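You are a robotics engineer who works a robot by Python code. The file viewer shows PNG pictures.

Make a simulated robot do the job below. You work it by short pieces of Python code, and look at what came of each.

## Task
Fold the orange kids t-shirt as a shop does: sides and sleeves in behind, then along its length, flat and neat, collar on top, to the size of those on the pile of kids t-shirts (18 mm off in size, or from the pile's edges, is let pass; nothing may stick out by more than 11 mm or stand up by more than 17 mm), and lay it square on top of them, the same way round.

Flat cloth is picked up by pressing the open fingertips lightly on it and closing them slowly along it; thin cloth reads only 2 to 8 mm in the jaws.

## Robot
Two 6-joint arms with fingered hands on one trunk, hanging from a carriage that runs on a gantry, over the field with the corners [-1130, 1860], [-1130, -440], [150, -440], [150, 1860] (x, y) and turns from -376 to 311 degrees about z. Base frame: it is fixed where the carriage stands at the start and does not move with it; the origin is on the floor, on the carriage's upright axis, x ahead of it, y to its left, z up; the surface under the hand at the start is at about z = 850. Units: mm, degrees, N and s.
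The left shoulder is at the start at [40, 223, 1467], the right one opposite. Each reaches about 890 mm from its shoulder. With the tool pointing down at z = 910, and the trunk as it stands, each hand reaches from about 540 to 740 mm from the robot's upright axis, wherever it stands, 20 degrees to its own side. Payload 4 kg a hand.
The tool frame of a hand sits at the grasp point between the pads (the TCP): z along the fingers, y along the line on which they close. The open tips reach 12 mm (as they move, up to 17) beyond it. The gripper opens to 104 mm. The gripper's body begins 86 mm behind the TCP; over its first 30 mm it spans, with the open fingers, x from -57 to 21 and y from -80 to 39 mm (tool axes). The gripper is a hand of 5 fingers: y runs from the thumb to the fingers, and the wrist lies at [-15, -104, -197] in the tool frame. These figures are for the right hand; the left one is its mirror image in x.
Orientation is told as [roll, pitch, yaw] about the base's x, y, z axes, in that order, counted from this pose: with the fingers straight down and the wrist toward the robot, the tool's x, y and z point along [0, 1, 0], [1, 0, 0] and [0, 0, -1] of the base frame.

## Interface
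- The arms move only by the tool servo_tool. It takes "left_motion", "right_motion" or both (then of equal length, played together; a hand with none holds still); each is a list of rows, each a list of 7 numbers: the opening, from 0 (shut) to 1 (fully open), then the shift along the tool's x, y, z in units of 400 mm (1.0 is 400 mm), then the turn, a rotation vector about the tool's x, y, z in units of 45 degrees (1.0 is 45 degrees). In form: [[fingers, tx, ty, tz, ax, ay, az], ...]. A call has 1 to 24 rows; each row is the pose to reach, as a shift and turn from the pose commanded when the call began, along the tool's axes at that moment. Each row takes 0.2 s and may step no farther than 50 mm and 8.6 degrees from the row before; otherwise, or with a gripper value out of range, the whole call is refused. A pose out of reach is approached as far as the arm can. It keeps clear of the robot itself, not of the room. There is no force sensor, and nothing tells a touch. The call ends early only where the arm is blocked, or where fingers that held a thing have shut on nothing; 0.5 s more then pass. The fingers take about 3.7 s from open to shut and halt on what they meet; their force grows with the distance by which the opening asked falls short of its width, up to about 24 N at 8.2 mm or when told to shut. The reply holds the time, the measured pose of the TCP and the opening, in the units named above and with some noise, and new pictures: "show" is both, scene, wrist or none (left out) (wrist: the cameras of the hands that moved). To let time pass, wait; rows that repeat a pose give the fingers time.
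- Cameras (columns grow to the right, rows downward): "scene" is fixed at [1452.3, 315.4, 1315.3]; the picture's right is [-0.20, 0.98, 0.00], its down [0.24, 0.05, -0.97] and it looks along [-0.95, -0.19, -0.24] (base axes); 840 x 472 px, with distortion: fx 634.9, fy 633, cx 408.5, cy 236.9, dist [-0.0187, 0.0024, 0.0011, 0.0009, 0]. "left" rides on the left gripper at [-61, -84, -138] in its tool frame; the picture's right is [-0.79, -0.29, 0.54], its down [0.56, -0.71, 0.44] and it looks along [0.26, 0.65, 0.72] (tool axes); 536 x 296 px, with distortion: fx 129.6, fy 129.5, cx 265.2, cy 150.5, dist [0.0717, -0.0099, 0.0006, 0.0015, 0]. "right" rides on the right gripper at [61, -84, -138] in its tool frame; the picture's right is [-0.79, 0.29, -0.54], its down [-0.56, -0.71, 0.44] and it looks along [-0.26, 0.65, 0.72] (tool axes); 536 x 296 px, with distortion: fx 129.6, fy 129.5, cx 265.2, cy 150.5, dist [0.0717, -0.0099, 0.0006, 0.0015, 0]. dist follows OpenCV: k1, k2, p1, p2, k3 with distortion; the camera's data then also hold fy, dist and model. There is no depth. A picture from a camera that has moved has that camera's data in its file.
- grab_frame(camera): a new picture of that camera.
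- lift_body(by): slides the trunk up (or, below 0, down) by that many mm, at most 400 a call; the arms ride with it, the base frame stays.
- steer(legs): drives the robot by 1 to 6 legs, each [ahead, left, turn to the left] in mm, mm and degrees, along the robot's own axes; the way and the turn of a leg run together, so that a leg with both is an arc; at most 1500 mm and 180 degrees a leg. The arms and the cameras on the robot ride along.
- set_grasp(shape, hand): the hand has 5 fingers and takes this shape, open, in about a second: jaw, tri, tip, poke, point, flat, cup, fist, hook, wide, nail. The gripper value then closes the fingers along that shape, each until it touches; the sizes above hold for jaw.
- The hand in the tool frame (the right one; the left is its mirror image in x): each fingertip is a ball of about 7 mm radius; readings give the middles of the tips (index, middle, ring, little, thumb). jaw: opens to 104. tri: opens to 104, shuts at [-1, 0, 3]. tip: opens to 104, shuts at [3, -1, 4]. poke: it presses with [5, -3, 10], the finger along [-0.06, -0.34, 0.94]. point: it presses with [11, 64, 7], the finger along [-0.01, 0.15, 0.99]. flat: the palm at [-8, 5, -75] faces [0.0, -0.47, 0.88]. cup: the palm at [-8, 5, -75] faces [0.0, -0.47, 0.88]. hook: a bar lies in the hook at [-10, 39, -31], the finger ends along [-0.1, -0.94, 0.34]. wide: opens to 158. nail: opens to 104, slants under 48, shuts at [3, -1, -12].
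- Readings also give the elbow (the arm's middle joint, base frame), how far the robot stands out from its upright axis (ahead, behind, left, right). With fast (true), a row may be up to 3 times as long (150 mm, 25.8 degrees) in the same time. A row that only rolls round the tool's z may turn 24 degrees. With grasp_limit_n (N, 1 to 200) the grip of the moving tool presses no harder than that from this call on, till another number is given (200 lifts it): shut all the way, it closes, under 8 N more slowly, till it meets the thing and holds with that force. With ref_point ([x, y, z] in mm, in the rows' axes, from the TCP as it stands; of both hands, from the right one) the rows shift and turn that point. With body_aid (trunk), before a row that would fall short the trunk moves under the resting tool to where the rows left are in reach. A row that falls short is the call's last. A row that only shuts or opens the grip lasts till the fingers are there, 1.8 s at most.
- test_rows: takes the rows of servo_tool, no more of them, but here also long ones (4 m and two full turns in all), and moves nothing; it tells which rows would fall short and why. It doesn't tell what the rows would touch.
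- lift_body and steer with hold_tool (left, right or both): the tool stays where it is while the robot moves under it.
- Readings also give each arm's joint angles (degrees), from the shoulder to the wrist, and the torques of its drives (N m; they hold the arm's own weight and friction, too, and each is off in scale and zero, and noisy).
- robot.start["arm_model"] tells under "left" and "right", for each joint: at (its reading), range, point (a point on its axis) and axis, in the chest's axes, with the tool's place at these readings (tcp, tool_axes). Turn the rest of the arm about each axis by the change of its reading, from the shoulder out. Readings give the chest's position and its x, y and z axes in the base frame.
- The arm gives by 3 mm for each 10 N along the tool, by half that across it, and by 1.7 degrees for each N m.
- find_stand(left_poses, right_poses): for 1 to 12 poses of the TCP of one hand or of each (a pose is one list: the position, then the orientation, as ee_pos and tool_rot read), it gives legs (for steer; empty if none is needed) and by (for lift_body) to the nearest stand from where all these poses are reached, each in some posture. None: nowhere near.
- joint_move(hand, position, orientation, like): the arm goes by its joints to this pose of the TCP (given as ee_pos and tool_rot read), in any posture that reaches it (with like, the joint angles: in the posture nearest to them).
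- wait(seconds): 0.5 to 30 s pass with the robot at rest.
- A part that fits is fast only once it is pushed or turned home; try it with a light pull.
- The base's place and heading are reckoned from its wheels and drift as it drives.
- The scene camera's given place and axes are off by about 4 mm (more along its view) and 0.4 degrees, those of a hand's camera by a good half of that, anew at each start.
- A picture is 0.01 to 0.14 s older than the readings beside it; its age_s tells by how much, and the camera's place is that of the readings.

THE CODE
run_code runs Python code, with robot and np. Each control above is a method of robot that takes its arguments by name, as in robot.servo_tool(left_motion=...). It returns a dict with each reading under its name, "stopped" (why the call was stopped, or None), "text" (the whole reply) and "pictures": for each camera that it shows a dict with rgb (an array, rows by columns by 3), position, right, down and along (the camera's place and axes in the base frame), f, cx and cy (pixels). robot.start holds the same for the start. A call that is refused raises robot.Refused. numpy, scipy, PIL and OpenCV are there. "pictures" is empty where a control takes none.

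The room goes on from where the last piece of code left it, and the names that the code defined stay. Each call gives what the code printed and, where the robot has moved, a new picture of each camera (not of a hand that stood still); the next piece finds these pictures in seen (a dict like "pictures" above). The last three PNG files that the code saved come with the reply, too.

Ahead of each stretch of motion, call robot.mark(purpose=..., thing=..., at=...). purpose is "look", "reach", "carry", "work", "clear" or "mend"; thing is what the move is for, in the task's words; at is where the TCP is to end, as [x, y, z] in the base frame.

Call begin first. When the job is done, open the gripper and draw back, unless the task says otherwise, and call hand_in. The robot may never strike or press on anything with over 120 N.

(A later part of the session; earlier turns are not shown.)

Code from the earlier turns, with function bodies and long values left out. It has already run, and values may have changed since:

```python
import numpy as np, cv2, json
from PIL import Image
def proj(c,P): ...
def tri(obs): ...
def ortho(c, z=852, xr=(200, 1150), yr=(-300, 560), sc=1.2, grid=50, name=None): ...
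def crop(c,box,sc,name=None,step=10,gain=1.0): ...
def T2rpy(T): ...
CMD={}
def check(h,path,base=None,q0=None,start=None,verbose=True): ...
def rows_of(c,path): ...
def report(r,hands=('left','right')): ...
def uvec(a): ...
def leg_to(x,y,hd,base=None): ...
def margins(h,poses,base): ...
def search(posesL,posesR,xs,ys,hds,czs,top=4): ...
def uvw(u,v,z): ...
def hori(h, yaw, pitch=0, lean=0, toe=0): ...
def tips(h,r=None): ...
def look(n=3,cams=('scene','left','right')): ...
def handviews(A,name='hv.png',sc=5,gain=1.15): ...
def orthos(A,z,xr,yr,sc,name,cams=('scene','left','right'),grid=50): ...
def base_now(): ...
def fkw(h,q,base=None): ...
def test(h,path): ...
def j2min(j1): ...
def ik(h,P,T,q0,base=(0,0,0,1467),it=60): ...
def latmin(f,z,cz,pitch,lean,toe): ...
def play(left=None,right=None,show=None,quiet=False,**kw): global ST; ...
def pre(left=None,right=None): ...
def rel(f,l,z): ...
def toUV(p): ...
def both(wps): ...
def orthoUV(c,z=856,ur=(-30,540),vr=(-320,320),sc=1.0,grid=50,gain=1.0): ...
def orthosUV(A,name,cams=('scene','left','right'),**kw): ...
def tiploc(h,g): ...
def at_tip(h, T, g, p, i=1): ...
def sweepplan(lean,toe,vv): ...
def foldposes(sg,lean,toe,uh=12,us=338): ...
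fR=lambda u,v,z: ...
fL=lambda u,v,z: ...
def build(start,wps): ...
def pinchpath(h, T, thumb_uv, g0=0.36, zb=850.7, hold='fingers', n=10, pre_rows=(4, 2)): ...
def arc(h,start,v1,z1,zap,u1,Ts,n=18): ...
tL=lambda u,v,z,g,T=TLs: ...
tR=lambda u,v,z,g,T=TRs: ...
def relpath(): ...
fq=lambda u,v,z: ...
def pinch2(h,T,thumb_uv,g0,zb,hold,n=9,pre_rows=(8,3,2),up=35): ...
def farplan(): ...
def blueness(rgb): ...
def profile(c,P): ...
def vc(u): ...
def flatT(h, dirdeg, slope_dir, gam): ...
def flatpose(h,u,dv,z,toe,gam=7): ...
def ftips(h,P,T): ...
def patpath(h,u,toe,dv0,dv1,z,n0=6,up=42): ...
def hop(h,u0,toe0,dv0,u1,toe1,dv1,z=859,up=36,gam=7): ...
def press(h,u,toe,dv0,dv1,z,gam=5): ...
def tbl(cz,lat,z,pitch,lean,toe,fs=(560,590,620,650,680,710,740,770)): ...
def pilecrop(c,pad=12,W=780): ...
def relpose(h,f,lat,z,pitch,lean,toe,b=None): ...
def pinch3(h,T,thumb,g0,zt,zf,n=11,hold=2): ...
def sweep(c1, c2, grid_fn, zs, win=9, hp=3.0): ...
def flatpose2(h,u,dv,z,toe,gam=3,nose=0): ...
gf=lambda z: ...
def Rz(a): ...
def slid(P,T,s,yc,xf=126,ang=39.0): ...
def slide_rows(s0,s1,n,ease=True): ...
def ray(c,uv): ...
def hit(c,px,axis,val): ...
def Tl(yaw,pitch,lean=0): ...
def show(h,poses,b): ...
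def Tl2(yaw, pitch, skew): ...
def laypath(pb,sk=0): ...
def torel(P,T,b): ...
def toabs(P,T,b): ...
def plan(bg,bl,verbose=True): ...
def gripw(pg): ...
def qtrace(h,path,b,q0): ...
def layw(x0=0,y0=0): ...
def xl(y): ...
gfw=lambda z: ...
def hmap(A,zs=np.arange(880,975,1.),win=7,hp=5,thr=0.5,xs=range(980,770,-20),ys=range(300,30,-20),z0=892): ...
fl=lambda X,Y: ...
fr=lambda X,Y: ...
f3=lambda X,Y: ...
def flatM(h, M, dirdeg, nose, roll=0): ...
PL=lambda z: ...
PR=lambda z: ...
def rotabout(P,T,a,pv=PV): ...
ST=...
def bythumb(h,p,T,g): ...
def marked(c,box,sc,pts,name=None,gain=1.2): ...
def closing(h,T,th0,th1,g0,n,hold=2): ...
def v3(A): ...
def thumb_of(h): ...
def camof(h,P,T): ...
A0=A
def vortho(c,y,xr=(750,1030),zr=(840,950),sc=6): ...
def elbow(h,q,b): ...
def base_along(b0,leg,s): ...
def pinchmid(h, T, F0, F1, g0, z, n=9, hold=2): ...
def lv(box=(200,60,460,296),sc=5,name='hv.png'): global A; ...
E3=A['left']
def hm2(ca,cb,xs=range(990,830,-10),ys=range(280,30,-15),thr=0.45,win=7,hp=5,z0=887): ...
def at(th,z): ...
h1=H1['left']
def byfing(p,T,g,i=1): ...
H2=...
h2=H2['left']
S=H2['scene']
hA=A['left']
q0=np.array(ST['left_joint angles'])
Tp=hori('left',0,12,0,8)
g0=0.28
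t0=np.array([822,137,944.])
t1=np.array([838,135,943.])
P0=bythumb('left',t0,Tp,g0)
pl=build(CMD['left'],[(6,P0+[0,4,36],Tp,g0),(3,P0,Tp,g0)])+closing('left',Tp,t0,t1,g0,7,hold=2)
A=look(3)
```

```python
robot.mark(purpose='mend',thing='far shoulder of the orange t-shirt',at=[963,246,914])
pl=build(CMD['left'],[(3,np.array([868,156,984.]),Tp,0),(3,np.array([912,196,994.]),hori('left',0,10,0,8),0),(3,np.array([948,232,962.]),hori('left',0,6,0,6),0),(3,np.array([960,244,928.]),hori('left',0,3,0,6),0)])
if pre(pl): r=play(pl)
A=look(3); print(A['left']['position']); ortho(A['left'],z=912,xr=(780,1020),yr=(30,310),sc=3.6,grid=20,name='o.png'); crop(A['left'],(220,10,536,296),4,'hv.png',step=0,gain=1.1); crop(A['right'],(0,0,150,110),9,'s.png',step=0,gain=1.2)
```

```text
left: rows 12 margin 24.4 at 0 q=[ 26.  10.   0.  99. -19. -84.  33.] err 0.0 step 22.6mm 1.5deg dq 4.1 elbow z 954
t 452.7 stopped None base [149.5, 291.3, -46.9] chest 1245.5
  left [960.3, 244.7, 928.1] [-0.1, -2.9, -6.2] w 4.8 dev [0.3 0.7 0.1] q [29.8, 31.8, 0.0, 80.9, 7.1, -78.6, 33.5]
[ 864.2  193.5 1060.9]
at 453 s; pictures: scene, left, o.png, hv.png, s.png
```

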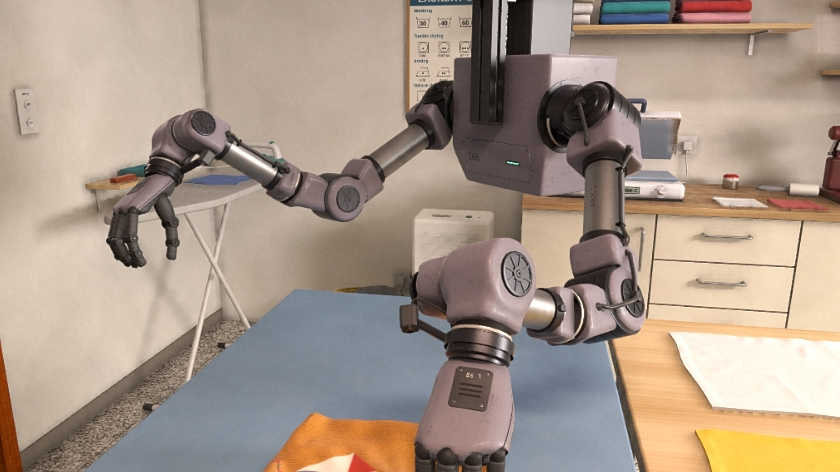

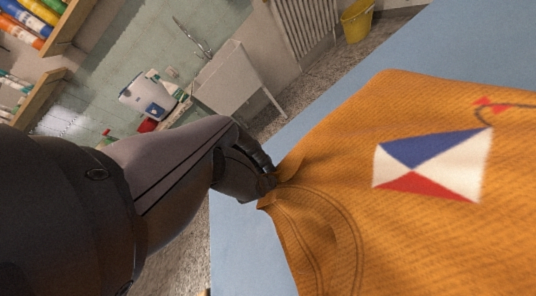

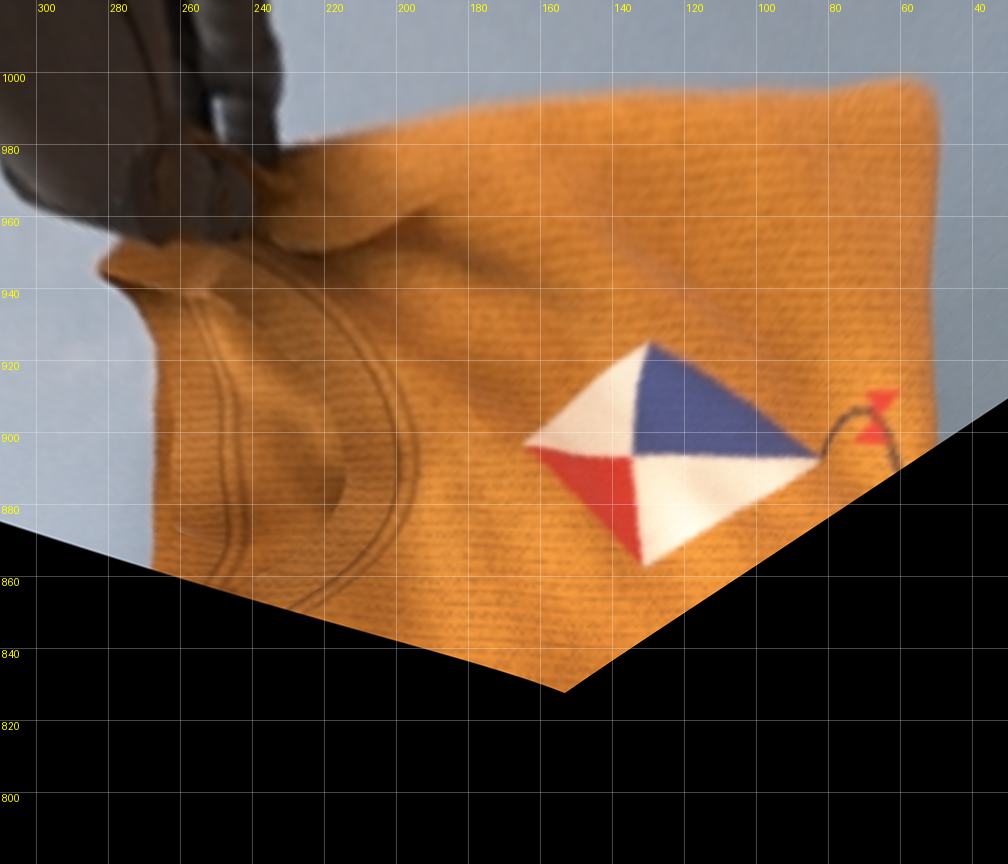

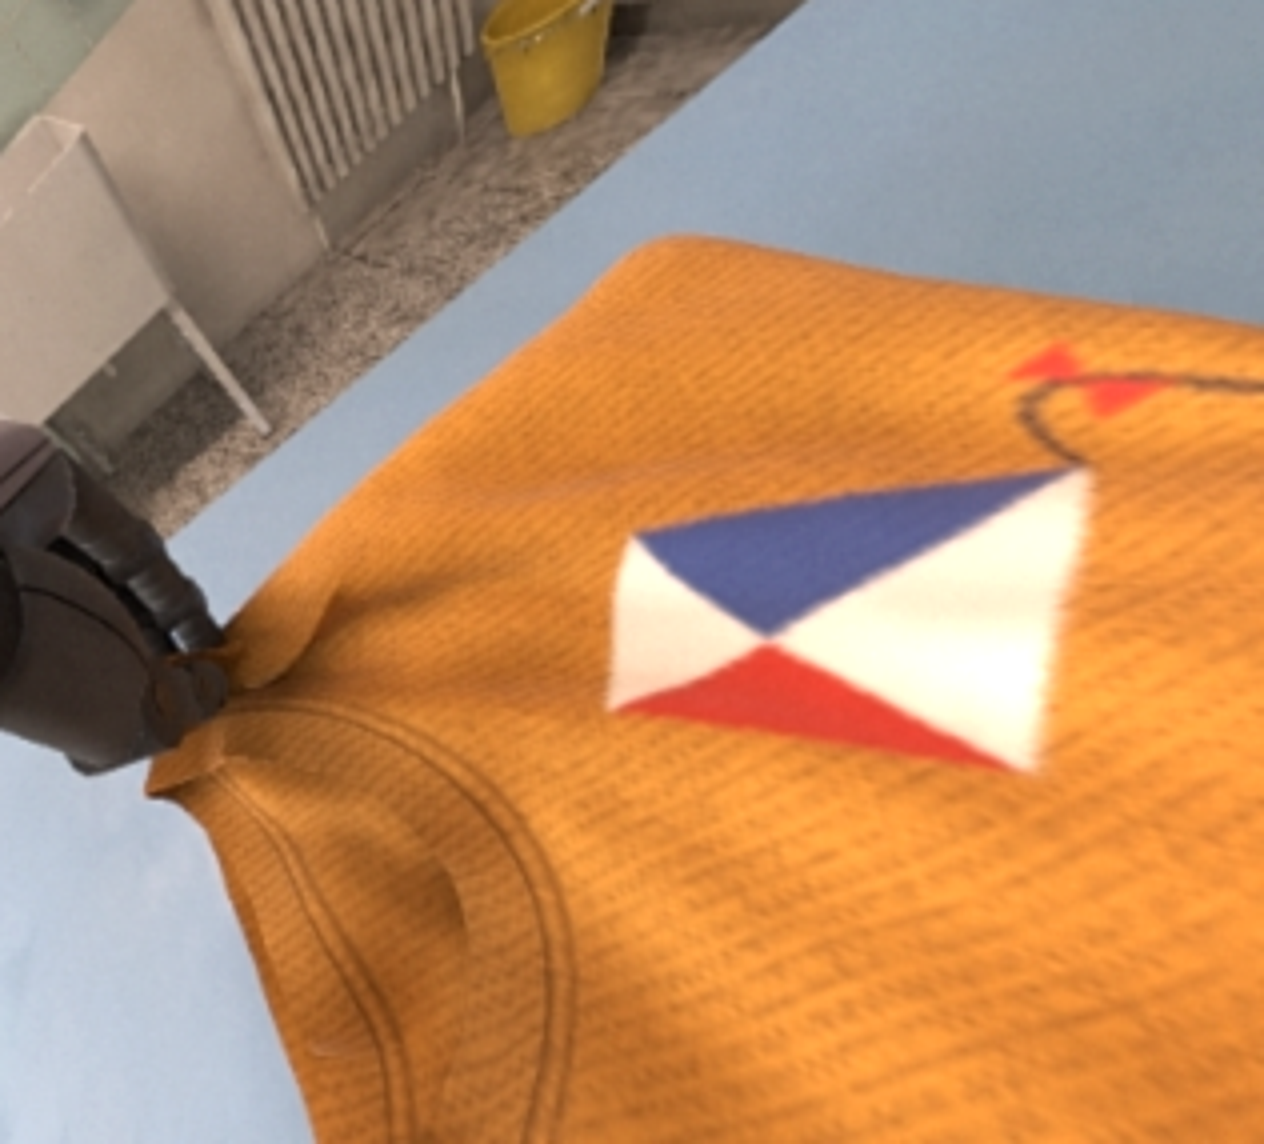

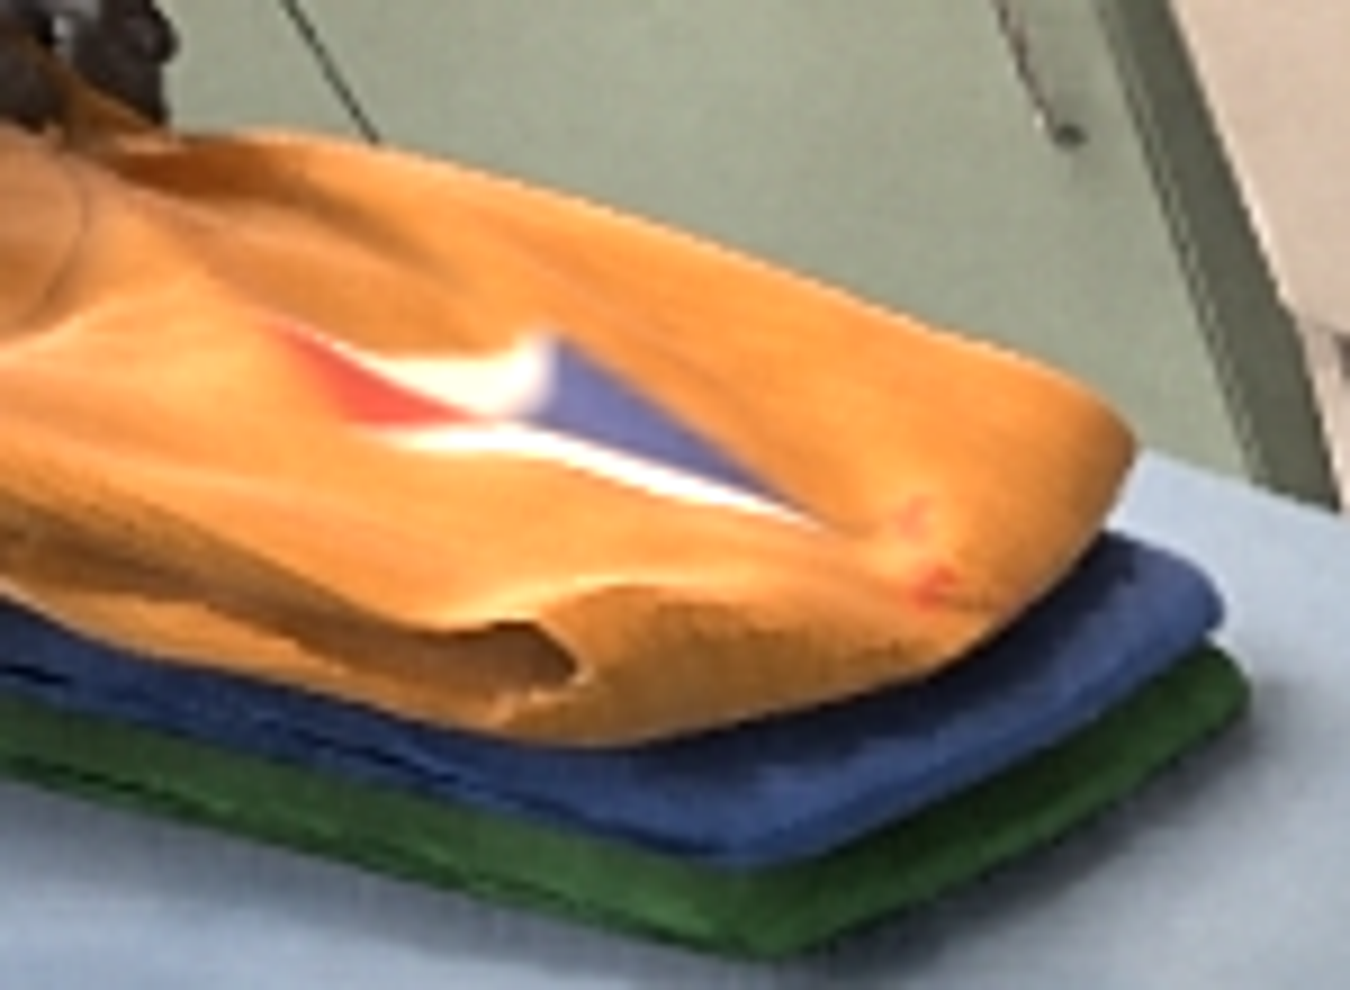

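```python
Tp=hori('left',0,3,0,6); Pd=np.array([957,245,914.])
pl=build(CMD['left'],[(3,Pd,Tp,0)]); th=Pd+Tp@tiploc('left',0.08)[4]
for k in range(1,8):
    g=0.1+0.18*min(1,k/6); pl.append((bythumb('left',th,Tp,max(0.08,0.1+0.18*(k-1)/6)),Tp,g))
pl+=build(pl[-1],[(3,pl[-1][0]+[2,3,40],Tp,0.28),(5,np.array([1010,255,1010.]),hori('left',0,0,0,15),0.3)])
if pre(pl): r=play(pl)
J1=look(4)
pl=build(CMD['left'],[(6,np.array([905,265,1020.]),hori('left',0,8,0,12),0.3)])
if pre(pl): r=play(pl)
J2=look(4); print(J1['left']['position'],J2['left']['position'])
I=[ortho(c['left'],z=915,xr=(760,1020),yr=(20,300),sc=3.2,grid=20) for c in (J1,J2)]
o=Image.new('RGB',(I[0].width*2,I[0].height)); o.paste(I[0],(0,0)); o.paste(I[1],(I[0].width,0)); o.save('o.png')
marked(J2['left'],(270,90,500,296),5,[],'hv.png',gain=1.05); marked(J2['scene'],(260,390,520,472),6,[],'s.png',gain=1.05)
_=hm2(J1['left'],J2['left'],xs=range(990,830,-10))
```

```text
left: rows 18 margin 32.5 at 15 q=[ 41.  35.   0.  74.  14. -82.  22.] err 0.0 step 16.5mm 1.9deg dq 3.7 elbow z 1001
t 456.9 stopped None base [149.5, 291.3, -46.9] chest 1245.5
  left [1010.0, 255.1, 1010.7] [0.0, 0.3, -15.0] w 31.8 dev [-0.   0.1  0.7] q [47.2, 35.7, 0.0, 67.5, 16.2, -82.5, 15.5]
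left: rows 6 margin 26.1 at 4 q=[ 23.  43.   0. 103.  19. -89.  37.] err 0.0 step 21.9mm 1.4deg dq 8.0 elbow z 1025
t 458.5 stopped None base [149.5, 291.3, -46.9] chest 1245.5
  left [905.1, 265.3, 1020.4] [-0.2, -8.1, -12.1] w 31.8 dev [0.1 0.3 0.4] q [20.1, 44.8, 0.0, 107.2, 18.8, -88.5, 40.2]
[ 914.5  217.4 1148.3] [ 792.9  227.2 1144.5]
y     280  265  250  235  220  205  190  175  160  145  130  115  100   85   70   55   40
990      .   21    .    6    .    .   26   29   32   30   35   31   31   32   32   31   28
980      .    1    .    .    .    .   27   27    .    .    .    .    .    .   34   31   24
970      .    1    .    .    .    .    .    .    .    .    .    .    .    .   39   32   26
960      .   22   25   30   33    .    .   43    .    .    .    .    .    .   45   43   35
950      .   23   23   30   33   38   41   44    .   38   36    .    .    .    .    .    1
940     16   21   23   26   30   36   41   44   44   43   43    .    .    .    .    .    6
930     17   19   25   27    .   34   41   44    .   34   35    .    .    .    .    .    8
920     14   18   24   27    .   34   35   33   26   29   34   33   29   24   23   25   13
910      8   17   22   26    .   34   35   31   26   26   32   31   27   23   21   21    .
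900     -7   17   25   26   26   33   34   29   27   24   23   23   24   23   20    .    .
890      .    .    .    .   25   25   26   29   28   24   23   23   24   22    .    .    .
880      .    .    .    .    .   20   22   25   28   24   23   23    .    .    .    .    .
870      .    .    .    .    .    .   19   25   29   28   49   50   49    .    .    .    .
860      .    .    .    .    .    .    .    .    .    .   47   49   49    .    .    .    .
850      .    .    .    .    .    .    .    .    .    .   46   49    .    .    .    .    .
840      .    .    .    .    .    .    .    .    .    .    .    .    .    .    .    .    .
at 458 s; pictures: scene, left, o.png, hv.png, s.png
```

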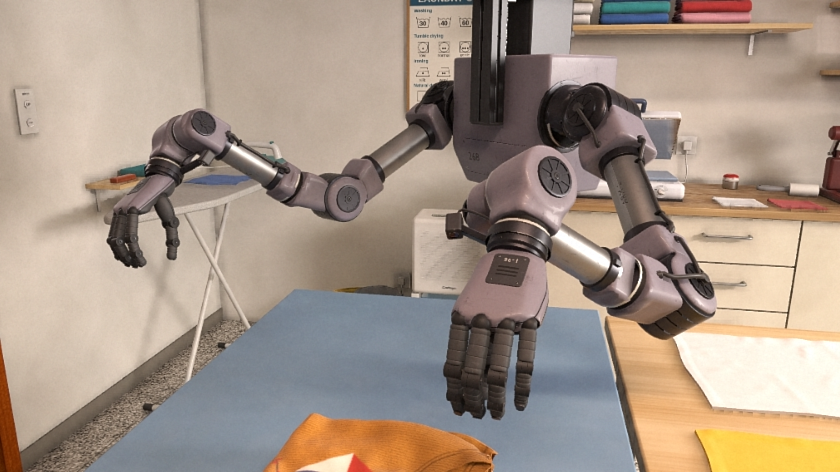

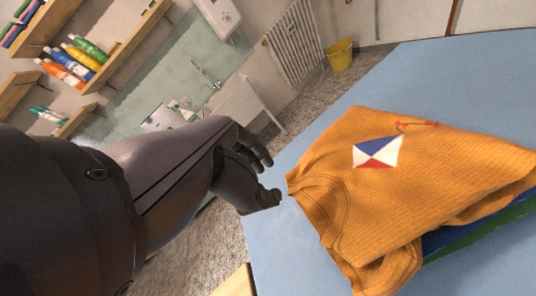

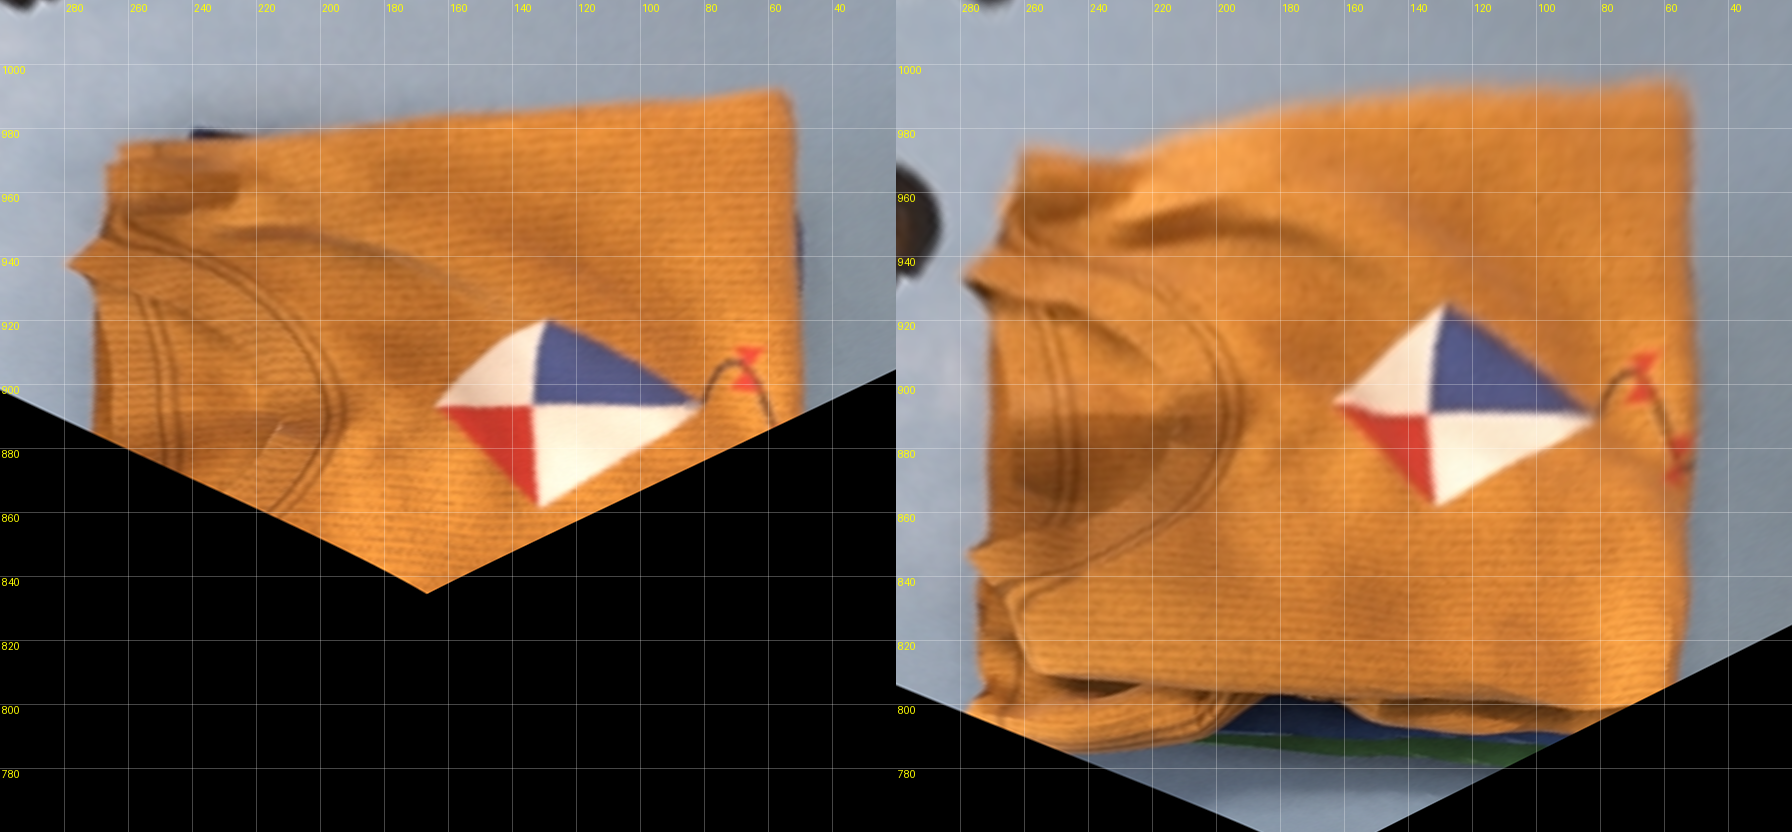

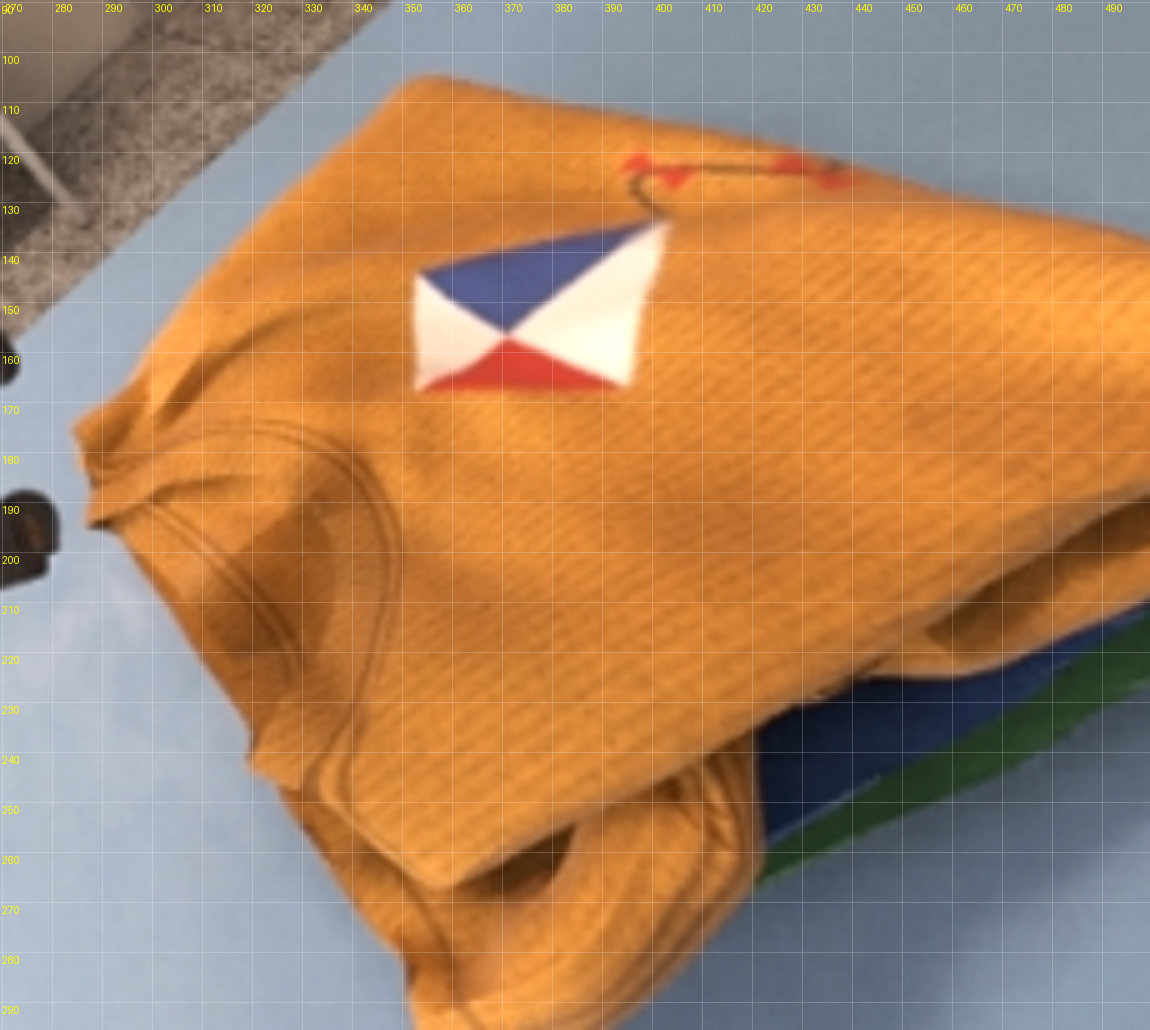

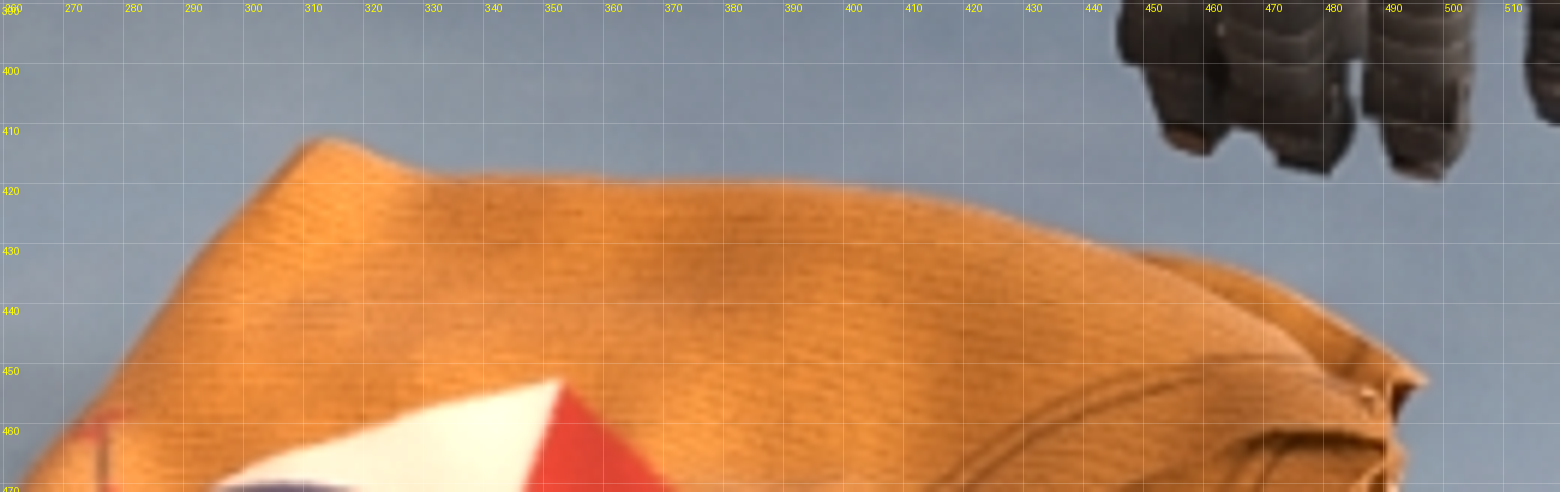

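```python
j1,j2,Rr=J1['left'],J2['left'],J2['right']
marked(Rr,(0,20,150,115),9,[('a',(784,47,882)),('b',(880,29,880)),('c',(972,36,880))],'s.png',gain=1.25)
ortho(A0['right'],z=882,xr=(750,1010),yr=(0,140),sc=5,grid=10,name='hv.png')
ortho(j1,z=882,xr=(860,1020),yr=(0,290),sc=4.5,grid=20,name='o.png')
print(A0['right']['position'],Rr['position'])
q0=np.array(ST['left_joint angles'])
for a in [(-12,0,65),(-12,0,75),(-8,0,80),(-5,0,80),(-12,0,55)]:
    out=[]
    for P in [(886,44,940),(886,44,903),(872,48,906)]:
        q,e,mg=ik('left',np.array(P,float),hori('left',0,*a),np.array([40,15,0,50,20,-80,-20.]),base_now()); out.append(f'{mg:.0f}/{e:.0f} {q.round(0)}')
    print(a,*out)
```

```text
[ 757.7  -19.9 1168.9] [ 467.6 -246.6 1168.8]
(-12, 0, 65) 28/0 [ 57.  13.   0.  52.  18. -87. -25.] 33/0 [ 55.  13.   0.  49.  18. -82. -26.] 29/0 [ 52.  12.   0.  56.  18. -86. -24.]
(-12, 0, 75) 27/0 [ 60.  13.   0.  48.  22. -88. -35.] 32/0 [ 58.  13.   0.  44.  22. -83. -37.] 28/0 [ 54.  13.   0.  53.  23. -87. -34.]
(-8, 0, 80) 27/0 [ 57.  15.   0.  52.  28. -88. -40.] 32/0 [ 56.  15.   0.  48.  28. -83. -42.] 29/0 [ 52.  15.   0.  56.  28. -86. -39.]
(-5, 0, 80) 28/0 [ 55.  16.   0.  56.  31. -87. -39.] 33/0 [ 53.  16.   0.  52.  31. -82. -41.] 30/0 [ 50.  16.   0.  60.  32. -85. -39.]
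(-12, 0, 55) 28/0 [ 55.  12.   0.  55.  14. -87. -14.] 33/0 [ 54.  12.   0.  52.  14. -82. -15.] 30/0 [ 50.  11.   0.  59.  14. -85. -13.]
at 458 s; pictures: s.png, hv.png, o.png
```

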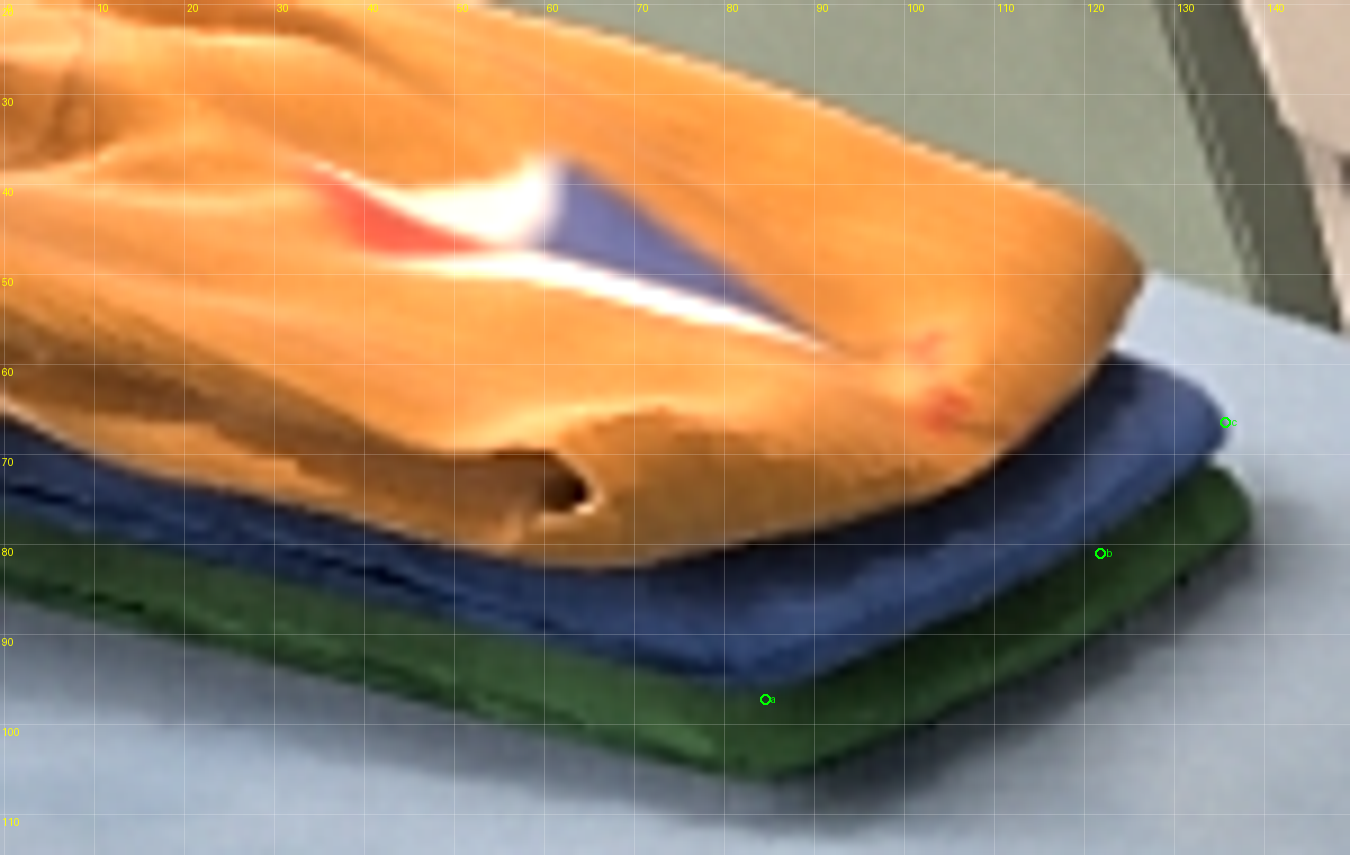

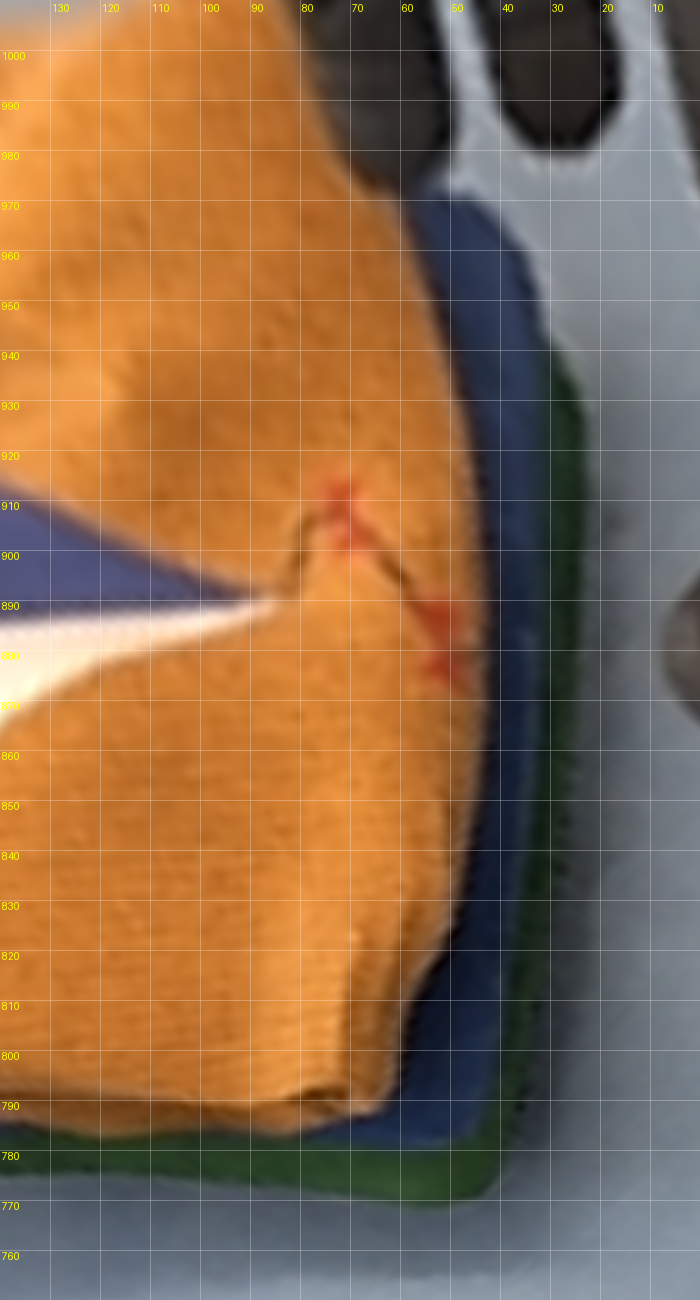

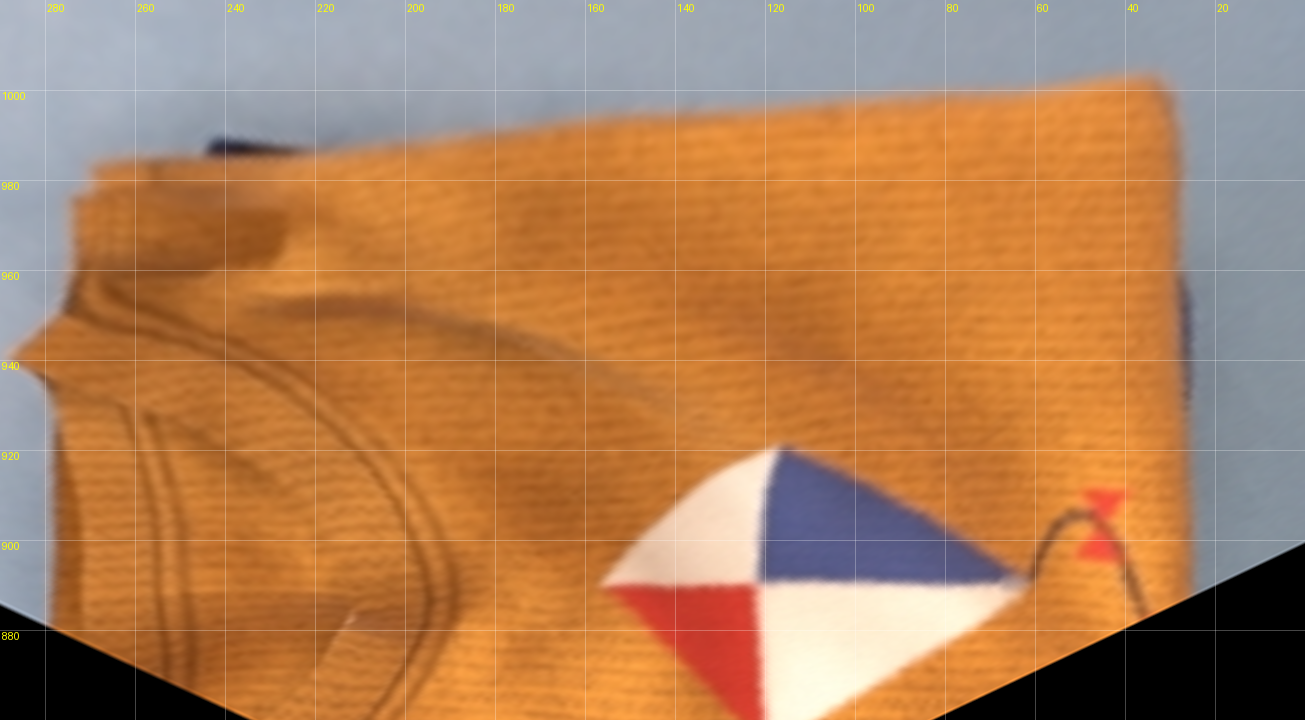

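```python
import inspect
A=look(3)
crop(A['scene'],(240,320,540,472),5,'s.png',step=0,gain=1.1)
crop(A['left'],(150,90,400,296),6,'hv.png',step=0,gain=1.15)
a=ortho(A['left'],z=910,xr=(740,1030),yr=(-20,330),sc=2.5,grid=25)
b=ortho(A['scene'],z=910,xr=(740,1030),yr=(-20,330),sc=2.5,grid=25)
o=Image.new('RGB',(a.width*2,a.height)); o.paste(a,(0,0)); o.paste(b,(a.width,0)); o.save('o.png')
print(A['left']['position'])
```

```text
[ 792.9  227.2 1144.5]
at 458 s; pictures: s.png, hv.png, o.png
```

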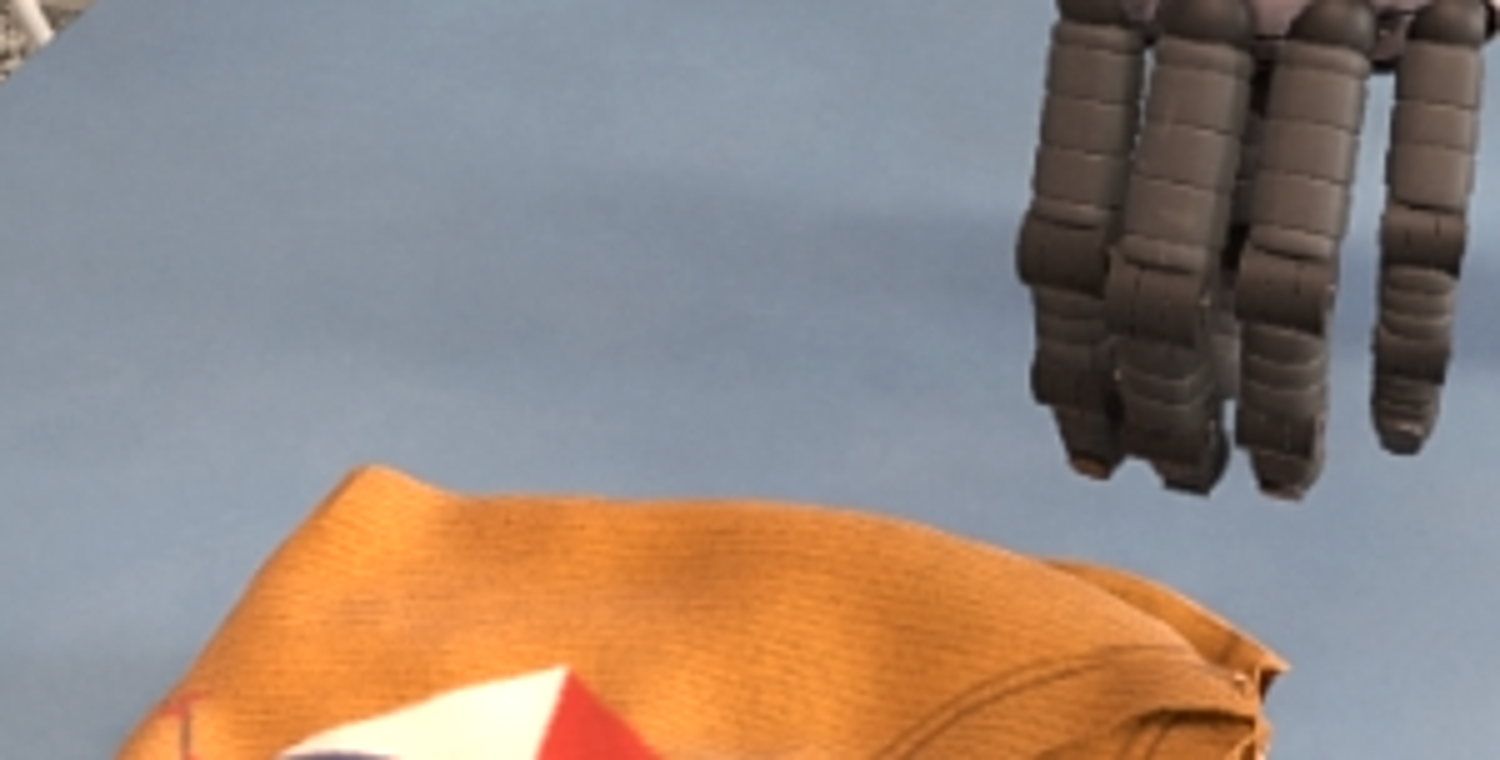

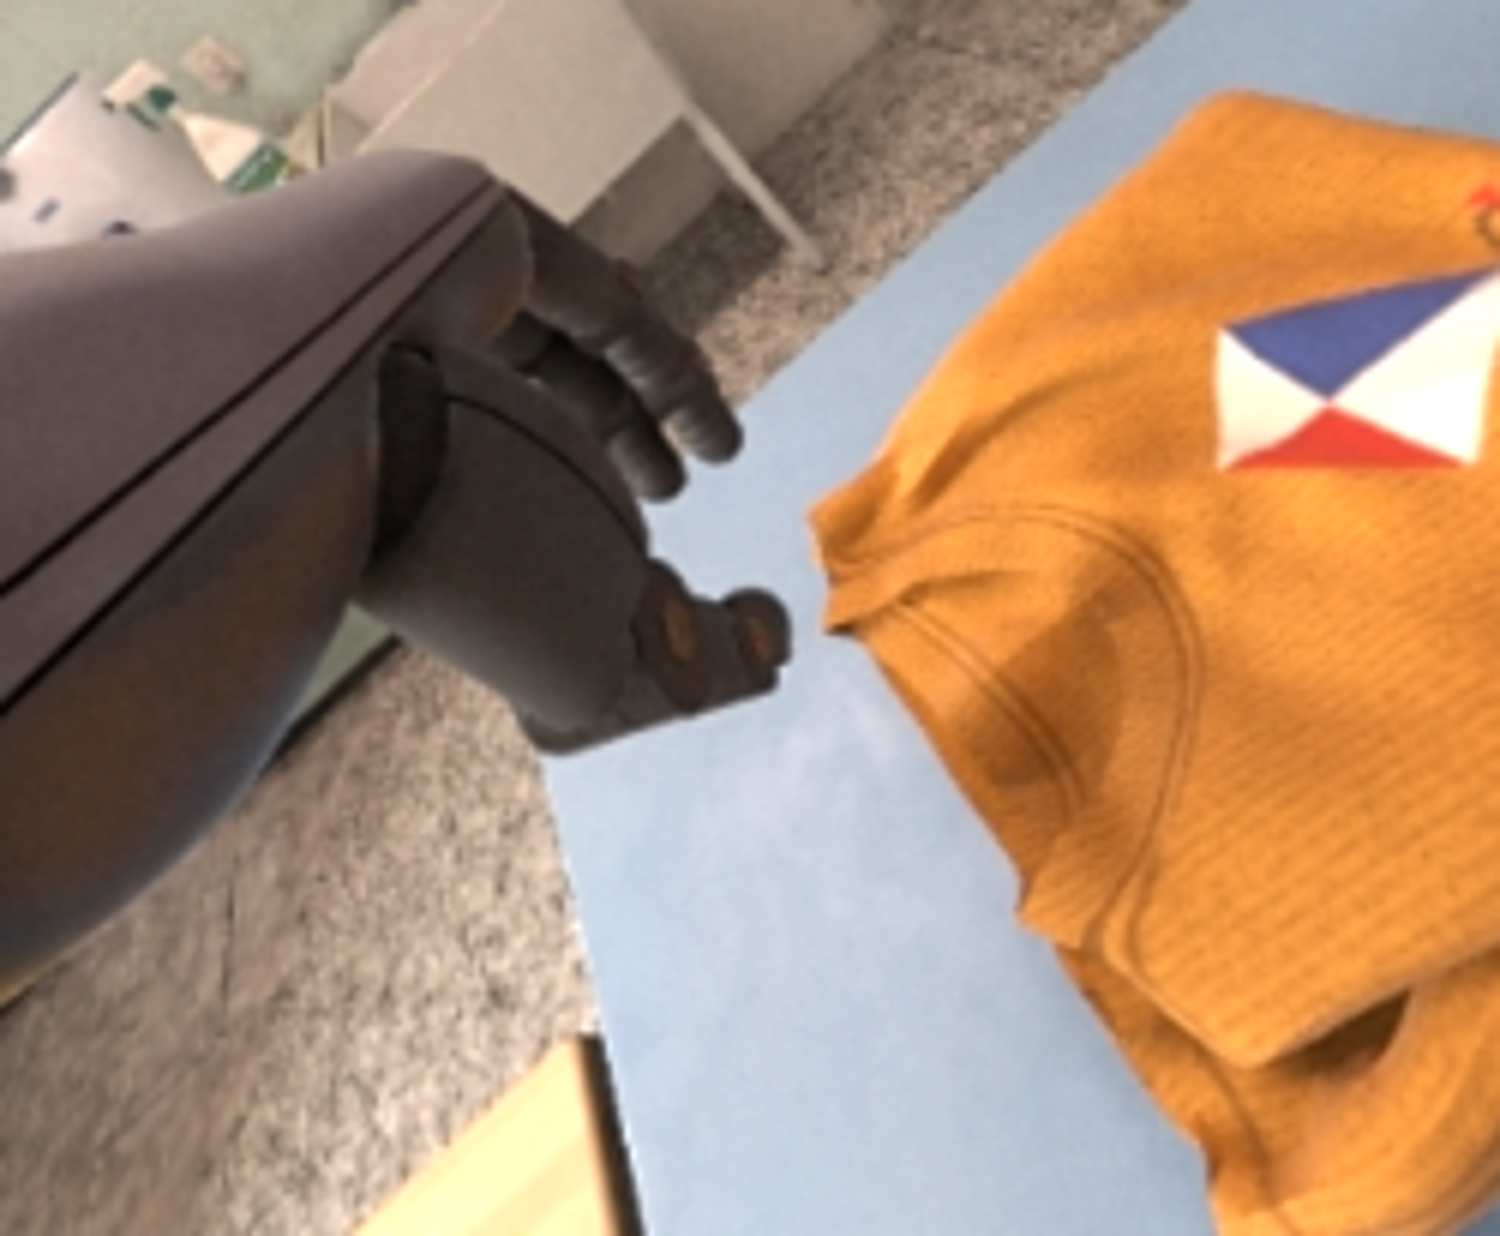

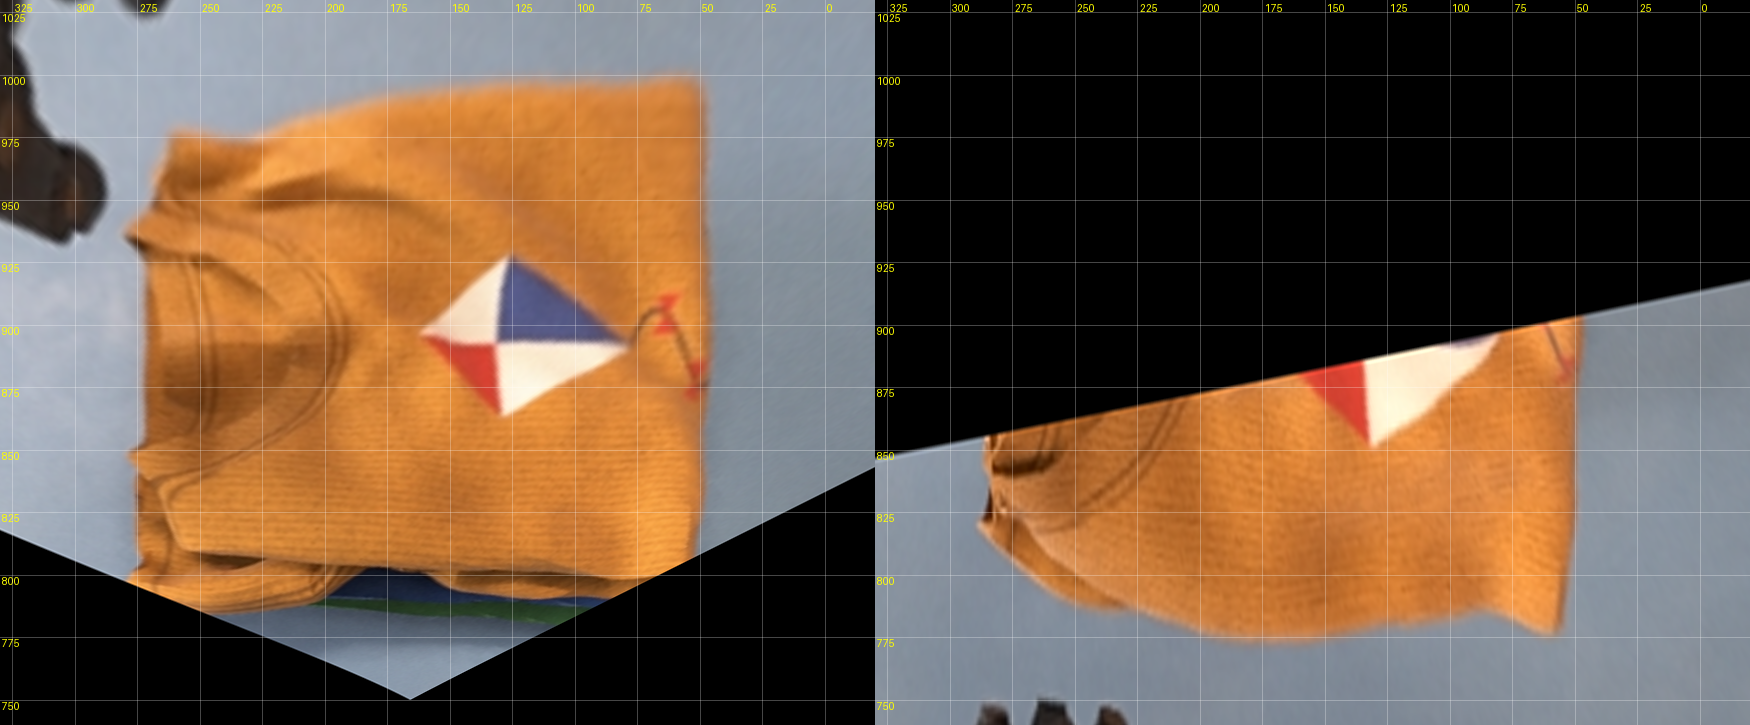

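```python
b=base_now(); print(b)
T=hori('left',0,-12,0,75)
g0=0.32
th=np.array([880,69,899+7.])
P0=bythumb('left',th,T,g0)
print('P0',P0); print(np.round(P0+tiploc('left',g0)@T.T,1))
Pc=bythumb('left',th,T,0.06); print(np.round(Pc+tiploc('left',0.06)@T.T,1))
for toe in (75,82,88):
    T_=hori('left',0,-12,0,toe); P_=bythumb('left',th,T_,g0)
    q,e,mg=ik('left',P_,T_,np.array(ST['left_joint_angles']) if 'left_joint_angles' in ST else None,b)
    print(toe,np.round(q),round(e,2) if np.isscalar(e) else e,mg,elbow('left',q,b))
print([k for k in ST])
```

```text
(145.8, 289.6, -47.078811032233986, 1245.5)
P0 [886.20239625  45.85234207 903.83385973]
[[884.8  22.7 895.1]
 [901.8  27.1 895.4]
 [919.5  30.4 898.5]
 [940.1  32.6 910.7]
 [880.   69.  906. ]]
[[878.8  49.3 900.6]
 [894.5  53.5 900.6]
 [910.4  57.6 904.6]
 [930.1  58.5 916. ]
 [880.   69.  906. ]]
Traceback (most recent call last):
  File "code196", line 11, in <module>
    q,e,mg=ik('left',P_,T_,np.array(ST['left_joint_angles']) if 'left_joint_angles' in ST else None,b)
           ~~^^^^^^^^^^^^^^^^^^^^^^^^^^^^^^^^^^^^^^^^^^^^^^^^^^^^^^^^^^^^^^^^^^^^^^^^^^^^^^^^^^^^^^^^^
  File "code24", line 5, in ik
    q,e,mg=_ik(h,P,T,q0,base,it); return q,e,min(mg,q[1]-j2min(q[0]))
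           ~~~^^^^^^^^^^^^^^^^^^
  File "code4", line 36, in ik
    p,t,pts,ax=fk(h,q,True)
               ~~^^^^^^^^^^
  File "code4", line 23, in fk
    Ri=Rot.from_rotvec(a_*np.radians(q[i]-m['at'][i])).as_matrix()
                                     ~^^^
IndexError: too many indices for array: array is 0-dimensional, but 1 were indexed
at 458 s; pictures: none, as the robot has not moved
```

```python
q0=np.array(ST['left_joint angles'])
for toe in (75,82,88,95):
    T_=hori('left',0,-12,0,toe); P_=bythumb('left',th,T_,g0)
    q,e,mg=ik('left',P_,T_,q0,b)
    print(toe,np.round(q),np.round(e,2),round(mg,1),np.round(elbow('left',q,b)))
    print(np.round(P_+tiploc('left',g0)@T_.T,1).tolist())
```

```text
75 [ 58.  13.   0.  45.  22. -83. -37.] 0.0 31.8 [ 598.  247. 1093.]
[[884.8, 22.7, 895.1], [901.8, 27.1, 895.4], [919.5, 30.4, 898.5], [940.1, 32.6, 910.7], [880.0, 69.0, 906.0]]
82 [ 59.  14.   0.  42.  25. -84. -44.] 0.01 30.8 [ 602.  245. 1101.]
[[879.2, 22.4, 895.1], [896.5, 24.7, 895.4], [914.5, 25.8, 898.5], [935.2, 25.6, 910.7], [880.0, 69.0, 906.0]]
88 [ 61.  14.   0.  39.  26. -85. -51.] 0.05 29.9 [ 605.  242. 1110.]
[[874.3, 22.8, 895.1], [891.8, 23.3, 895.4], [909.8, 22.5, 898.5], [930.4, 20.0, 910.7], [880.0, 69.0, 906.0]]
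95 [ 63.  14.   0.  35.  27. -86. -58.] 0.02 29.1 [ 608.  238. 1122.]
[[868.7, 23.8, 895.1], [886.2, 22.2, 895.4], [903.9, 19.2, 898.5], [924.0, 14.2, 910.7], [880.0, 69.0, 906.0]]
at 458 s; pictures: none, as the robot has not moved
```

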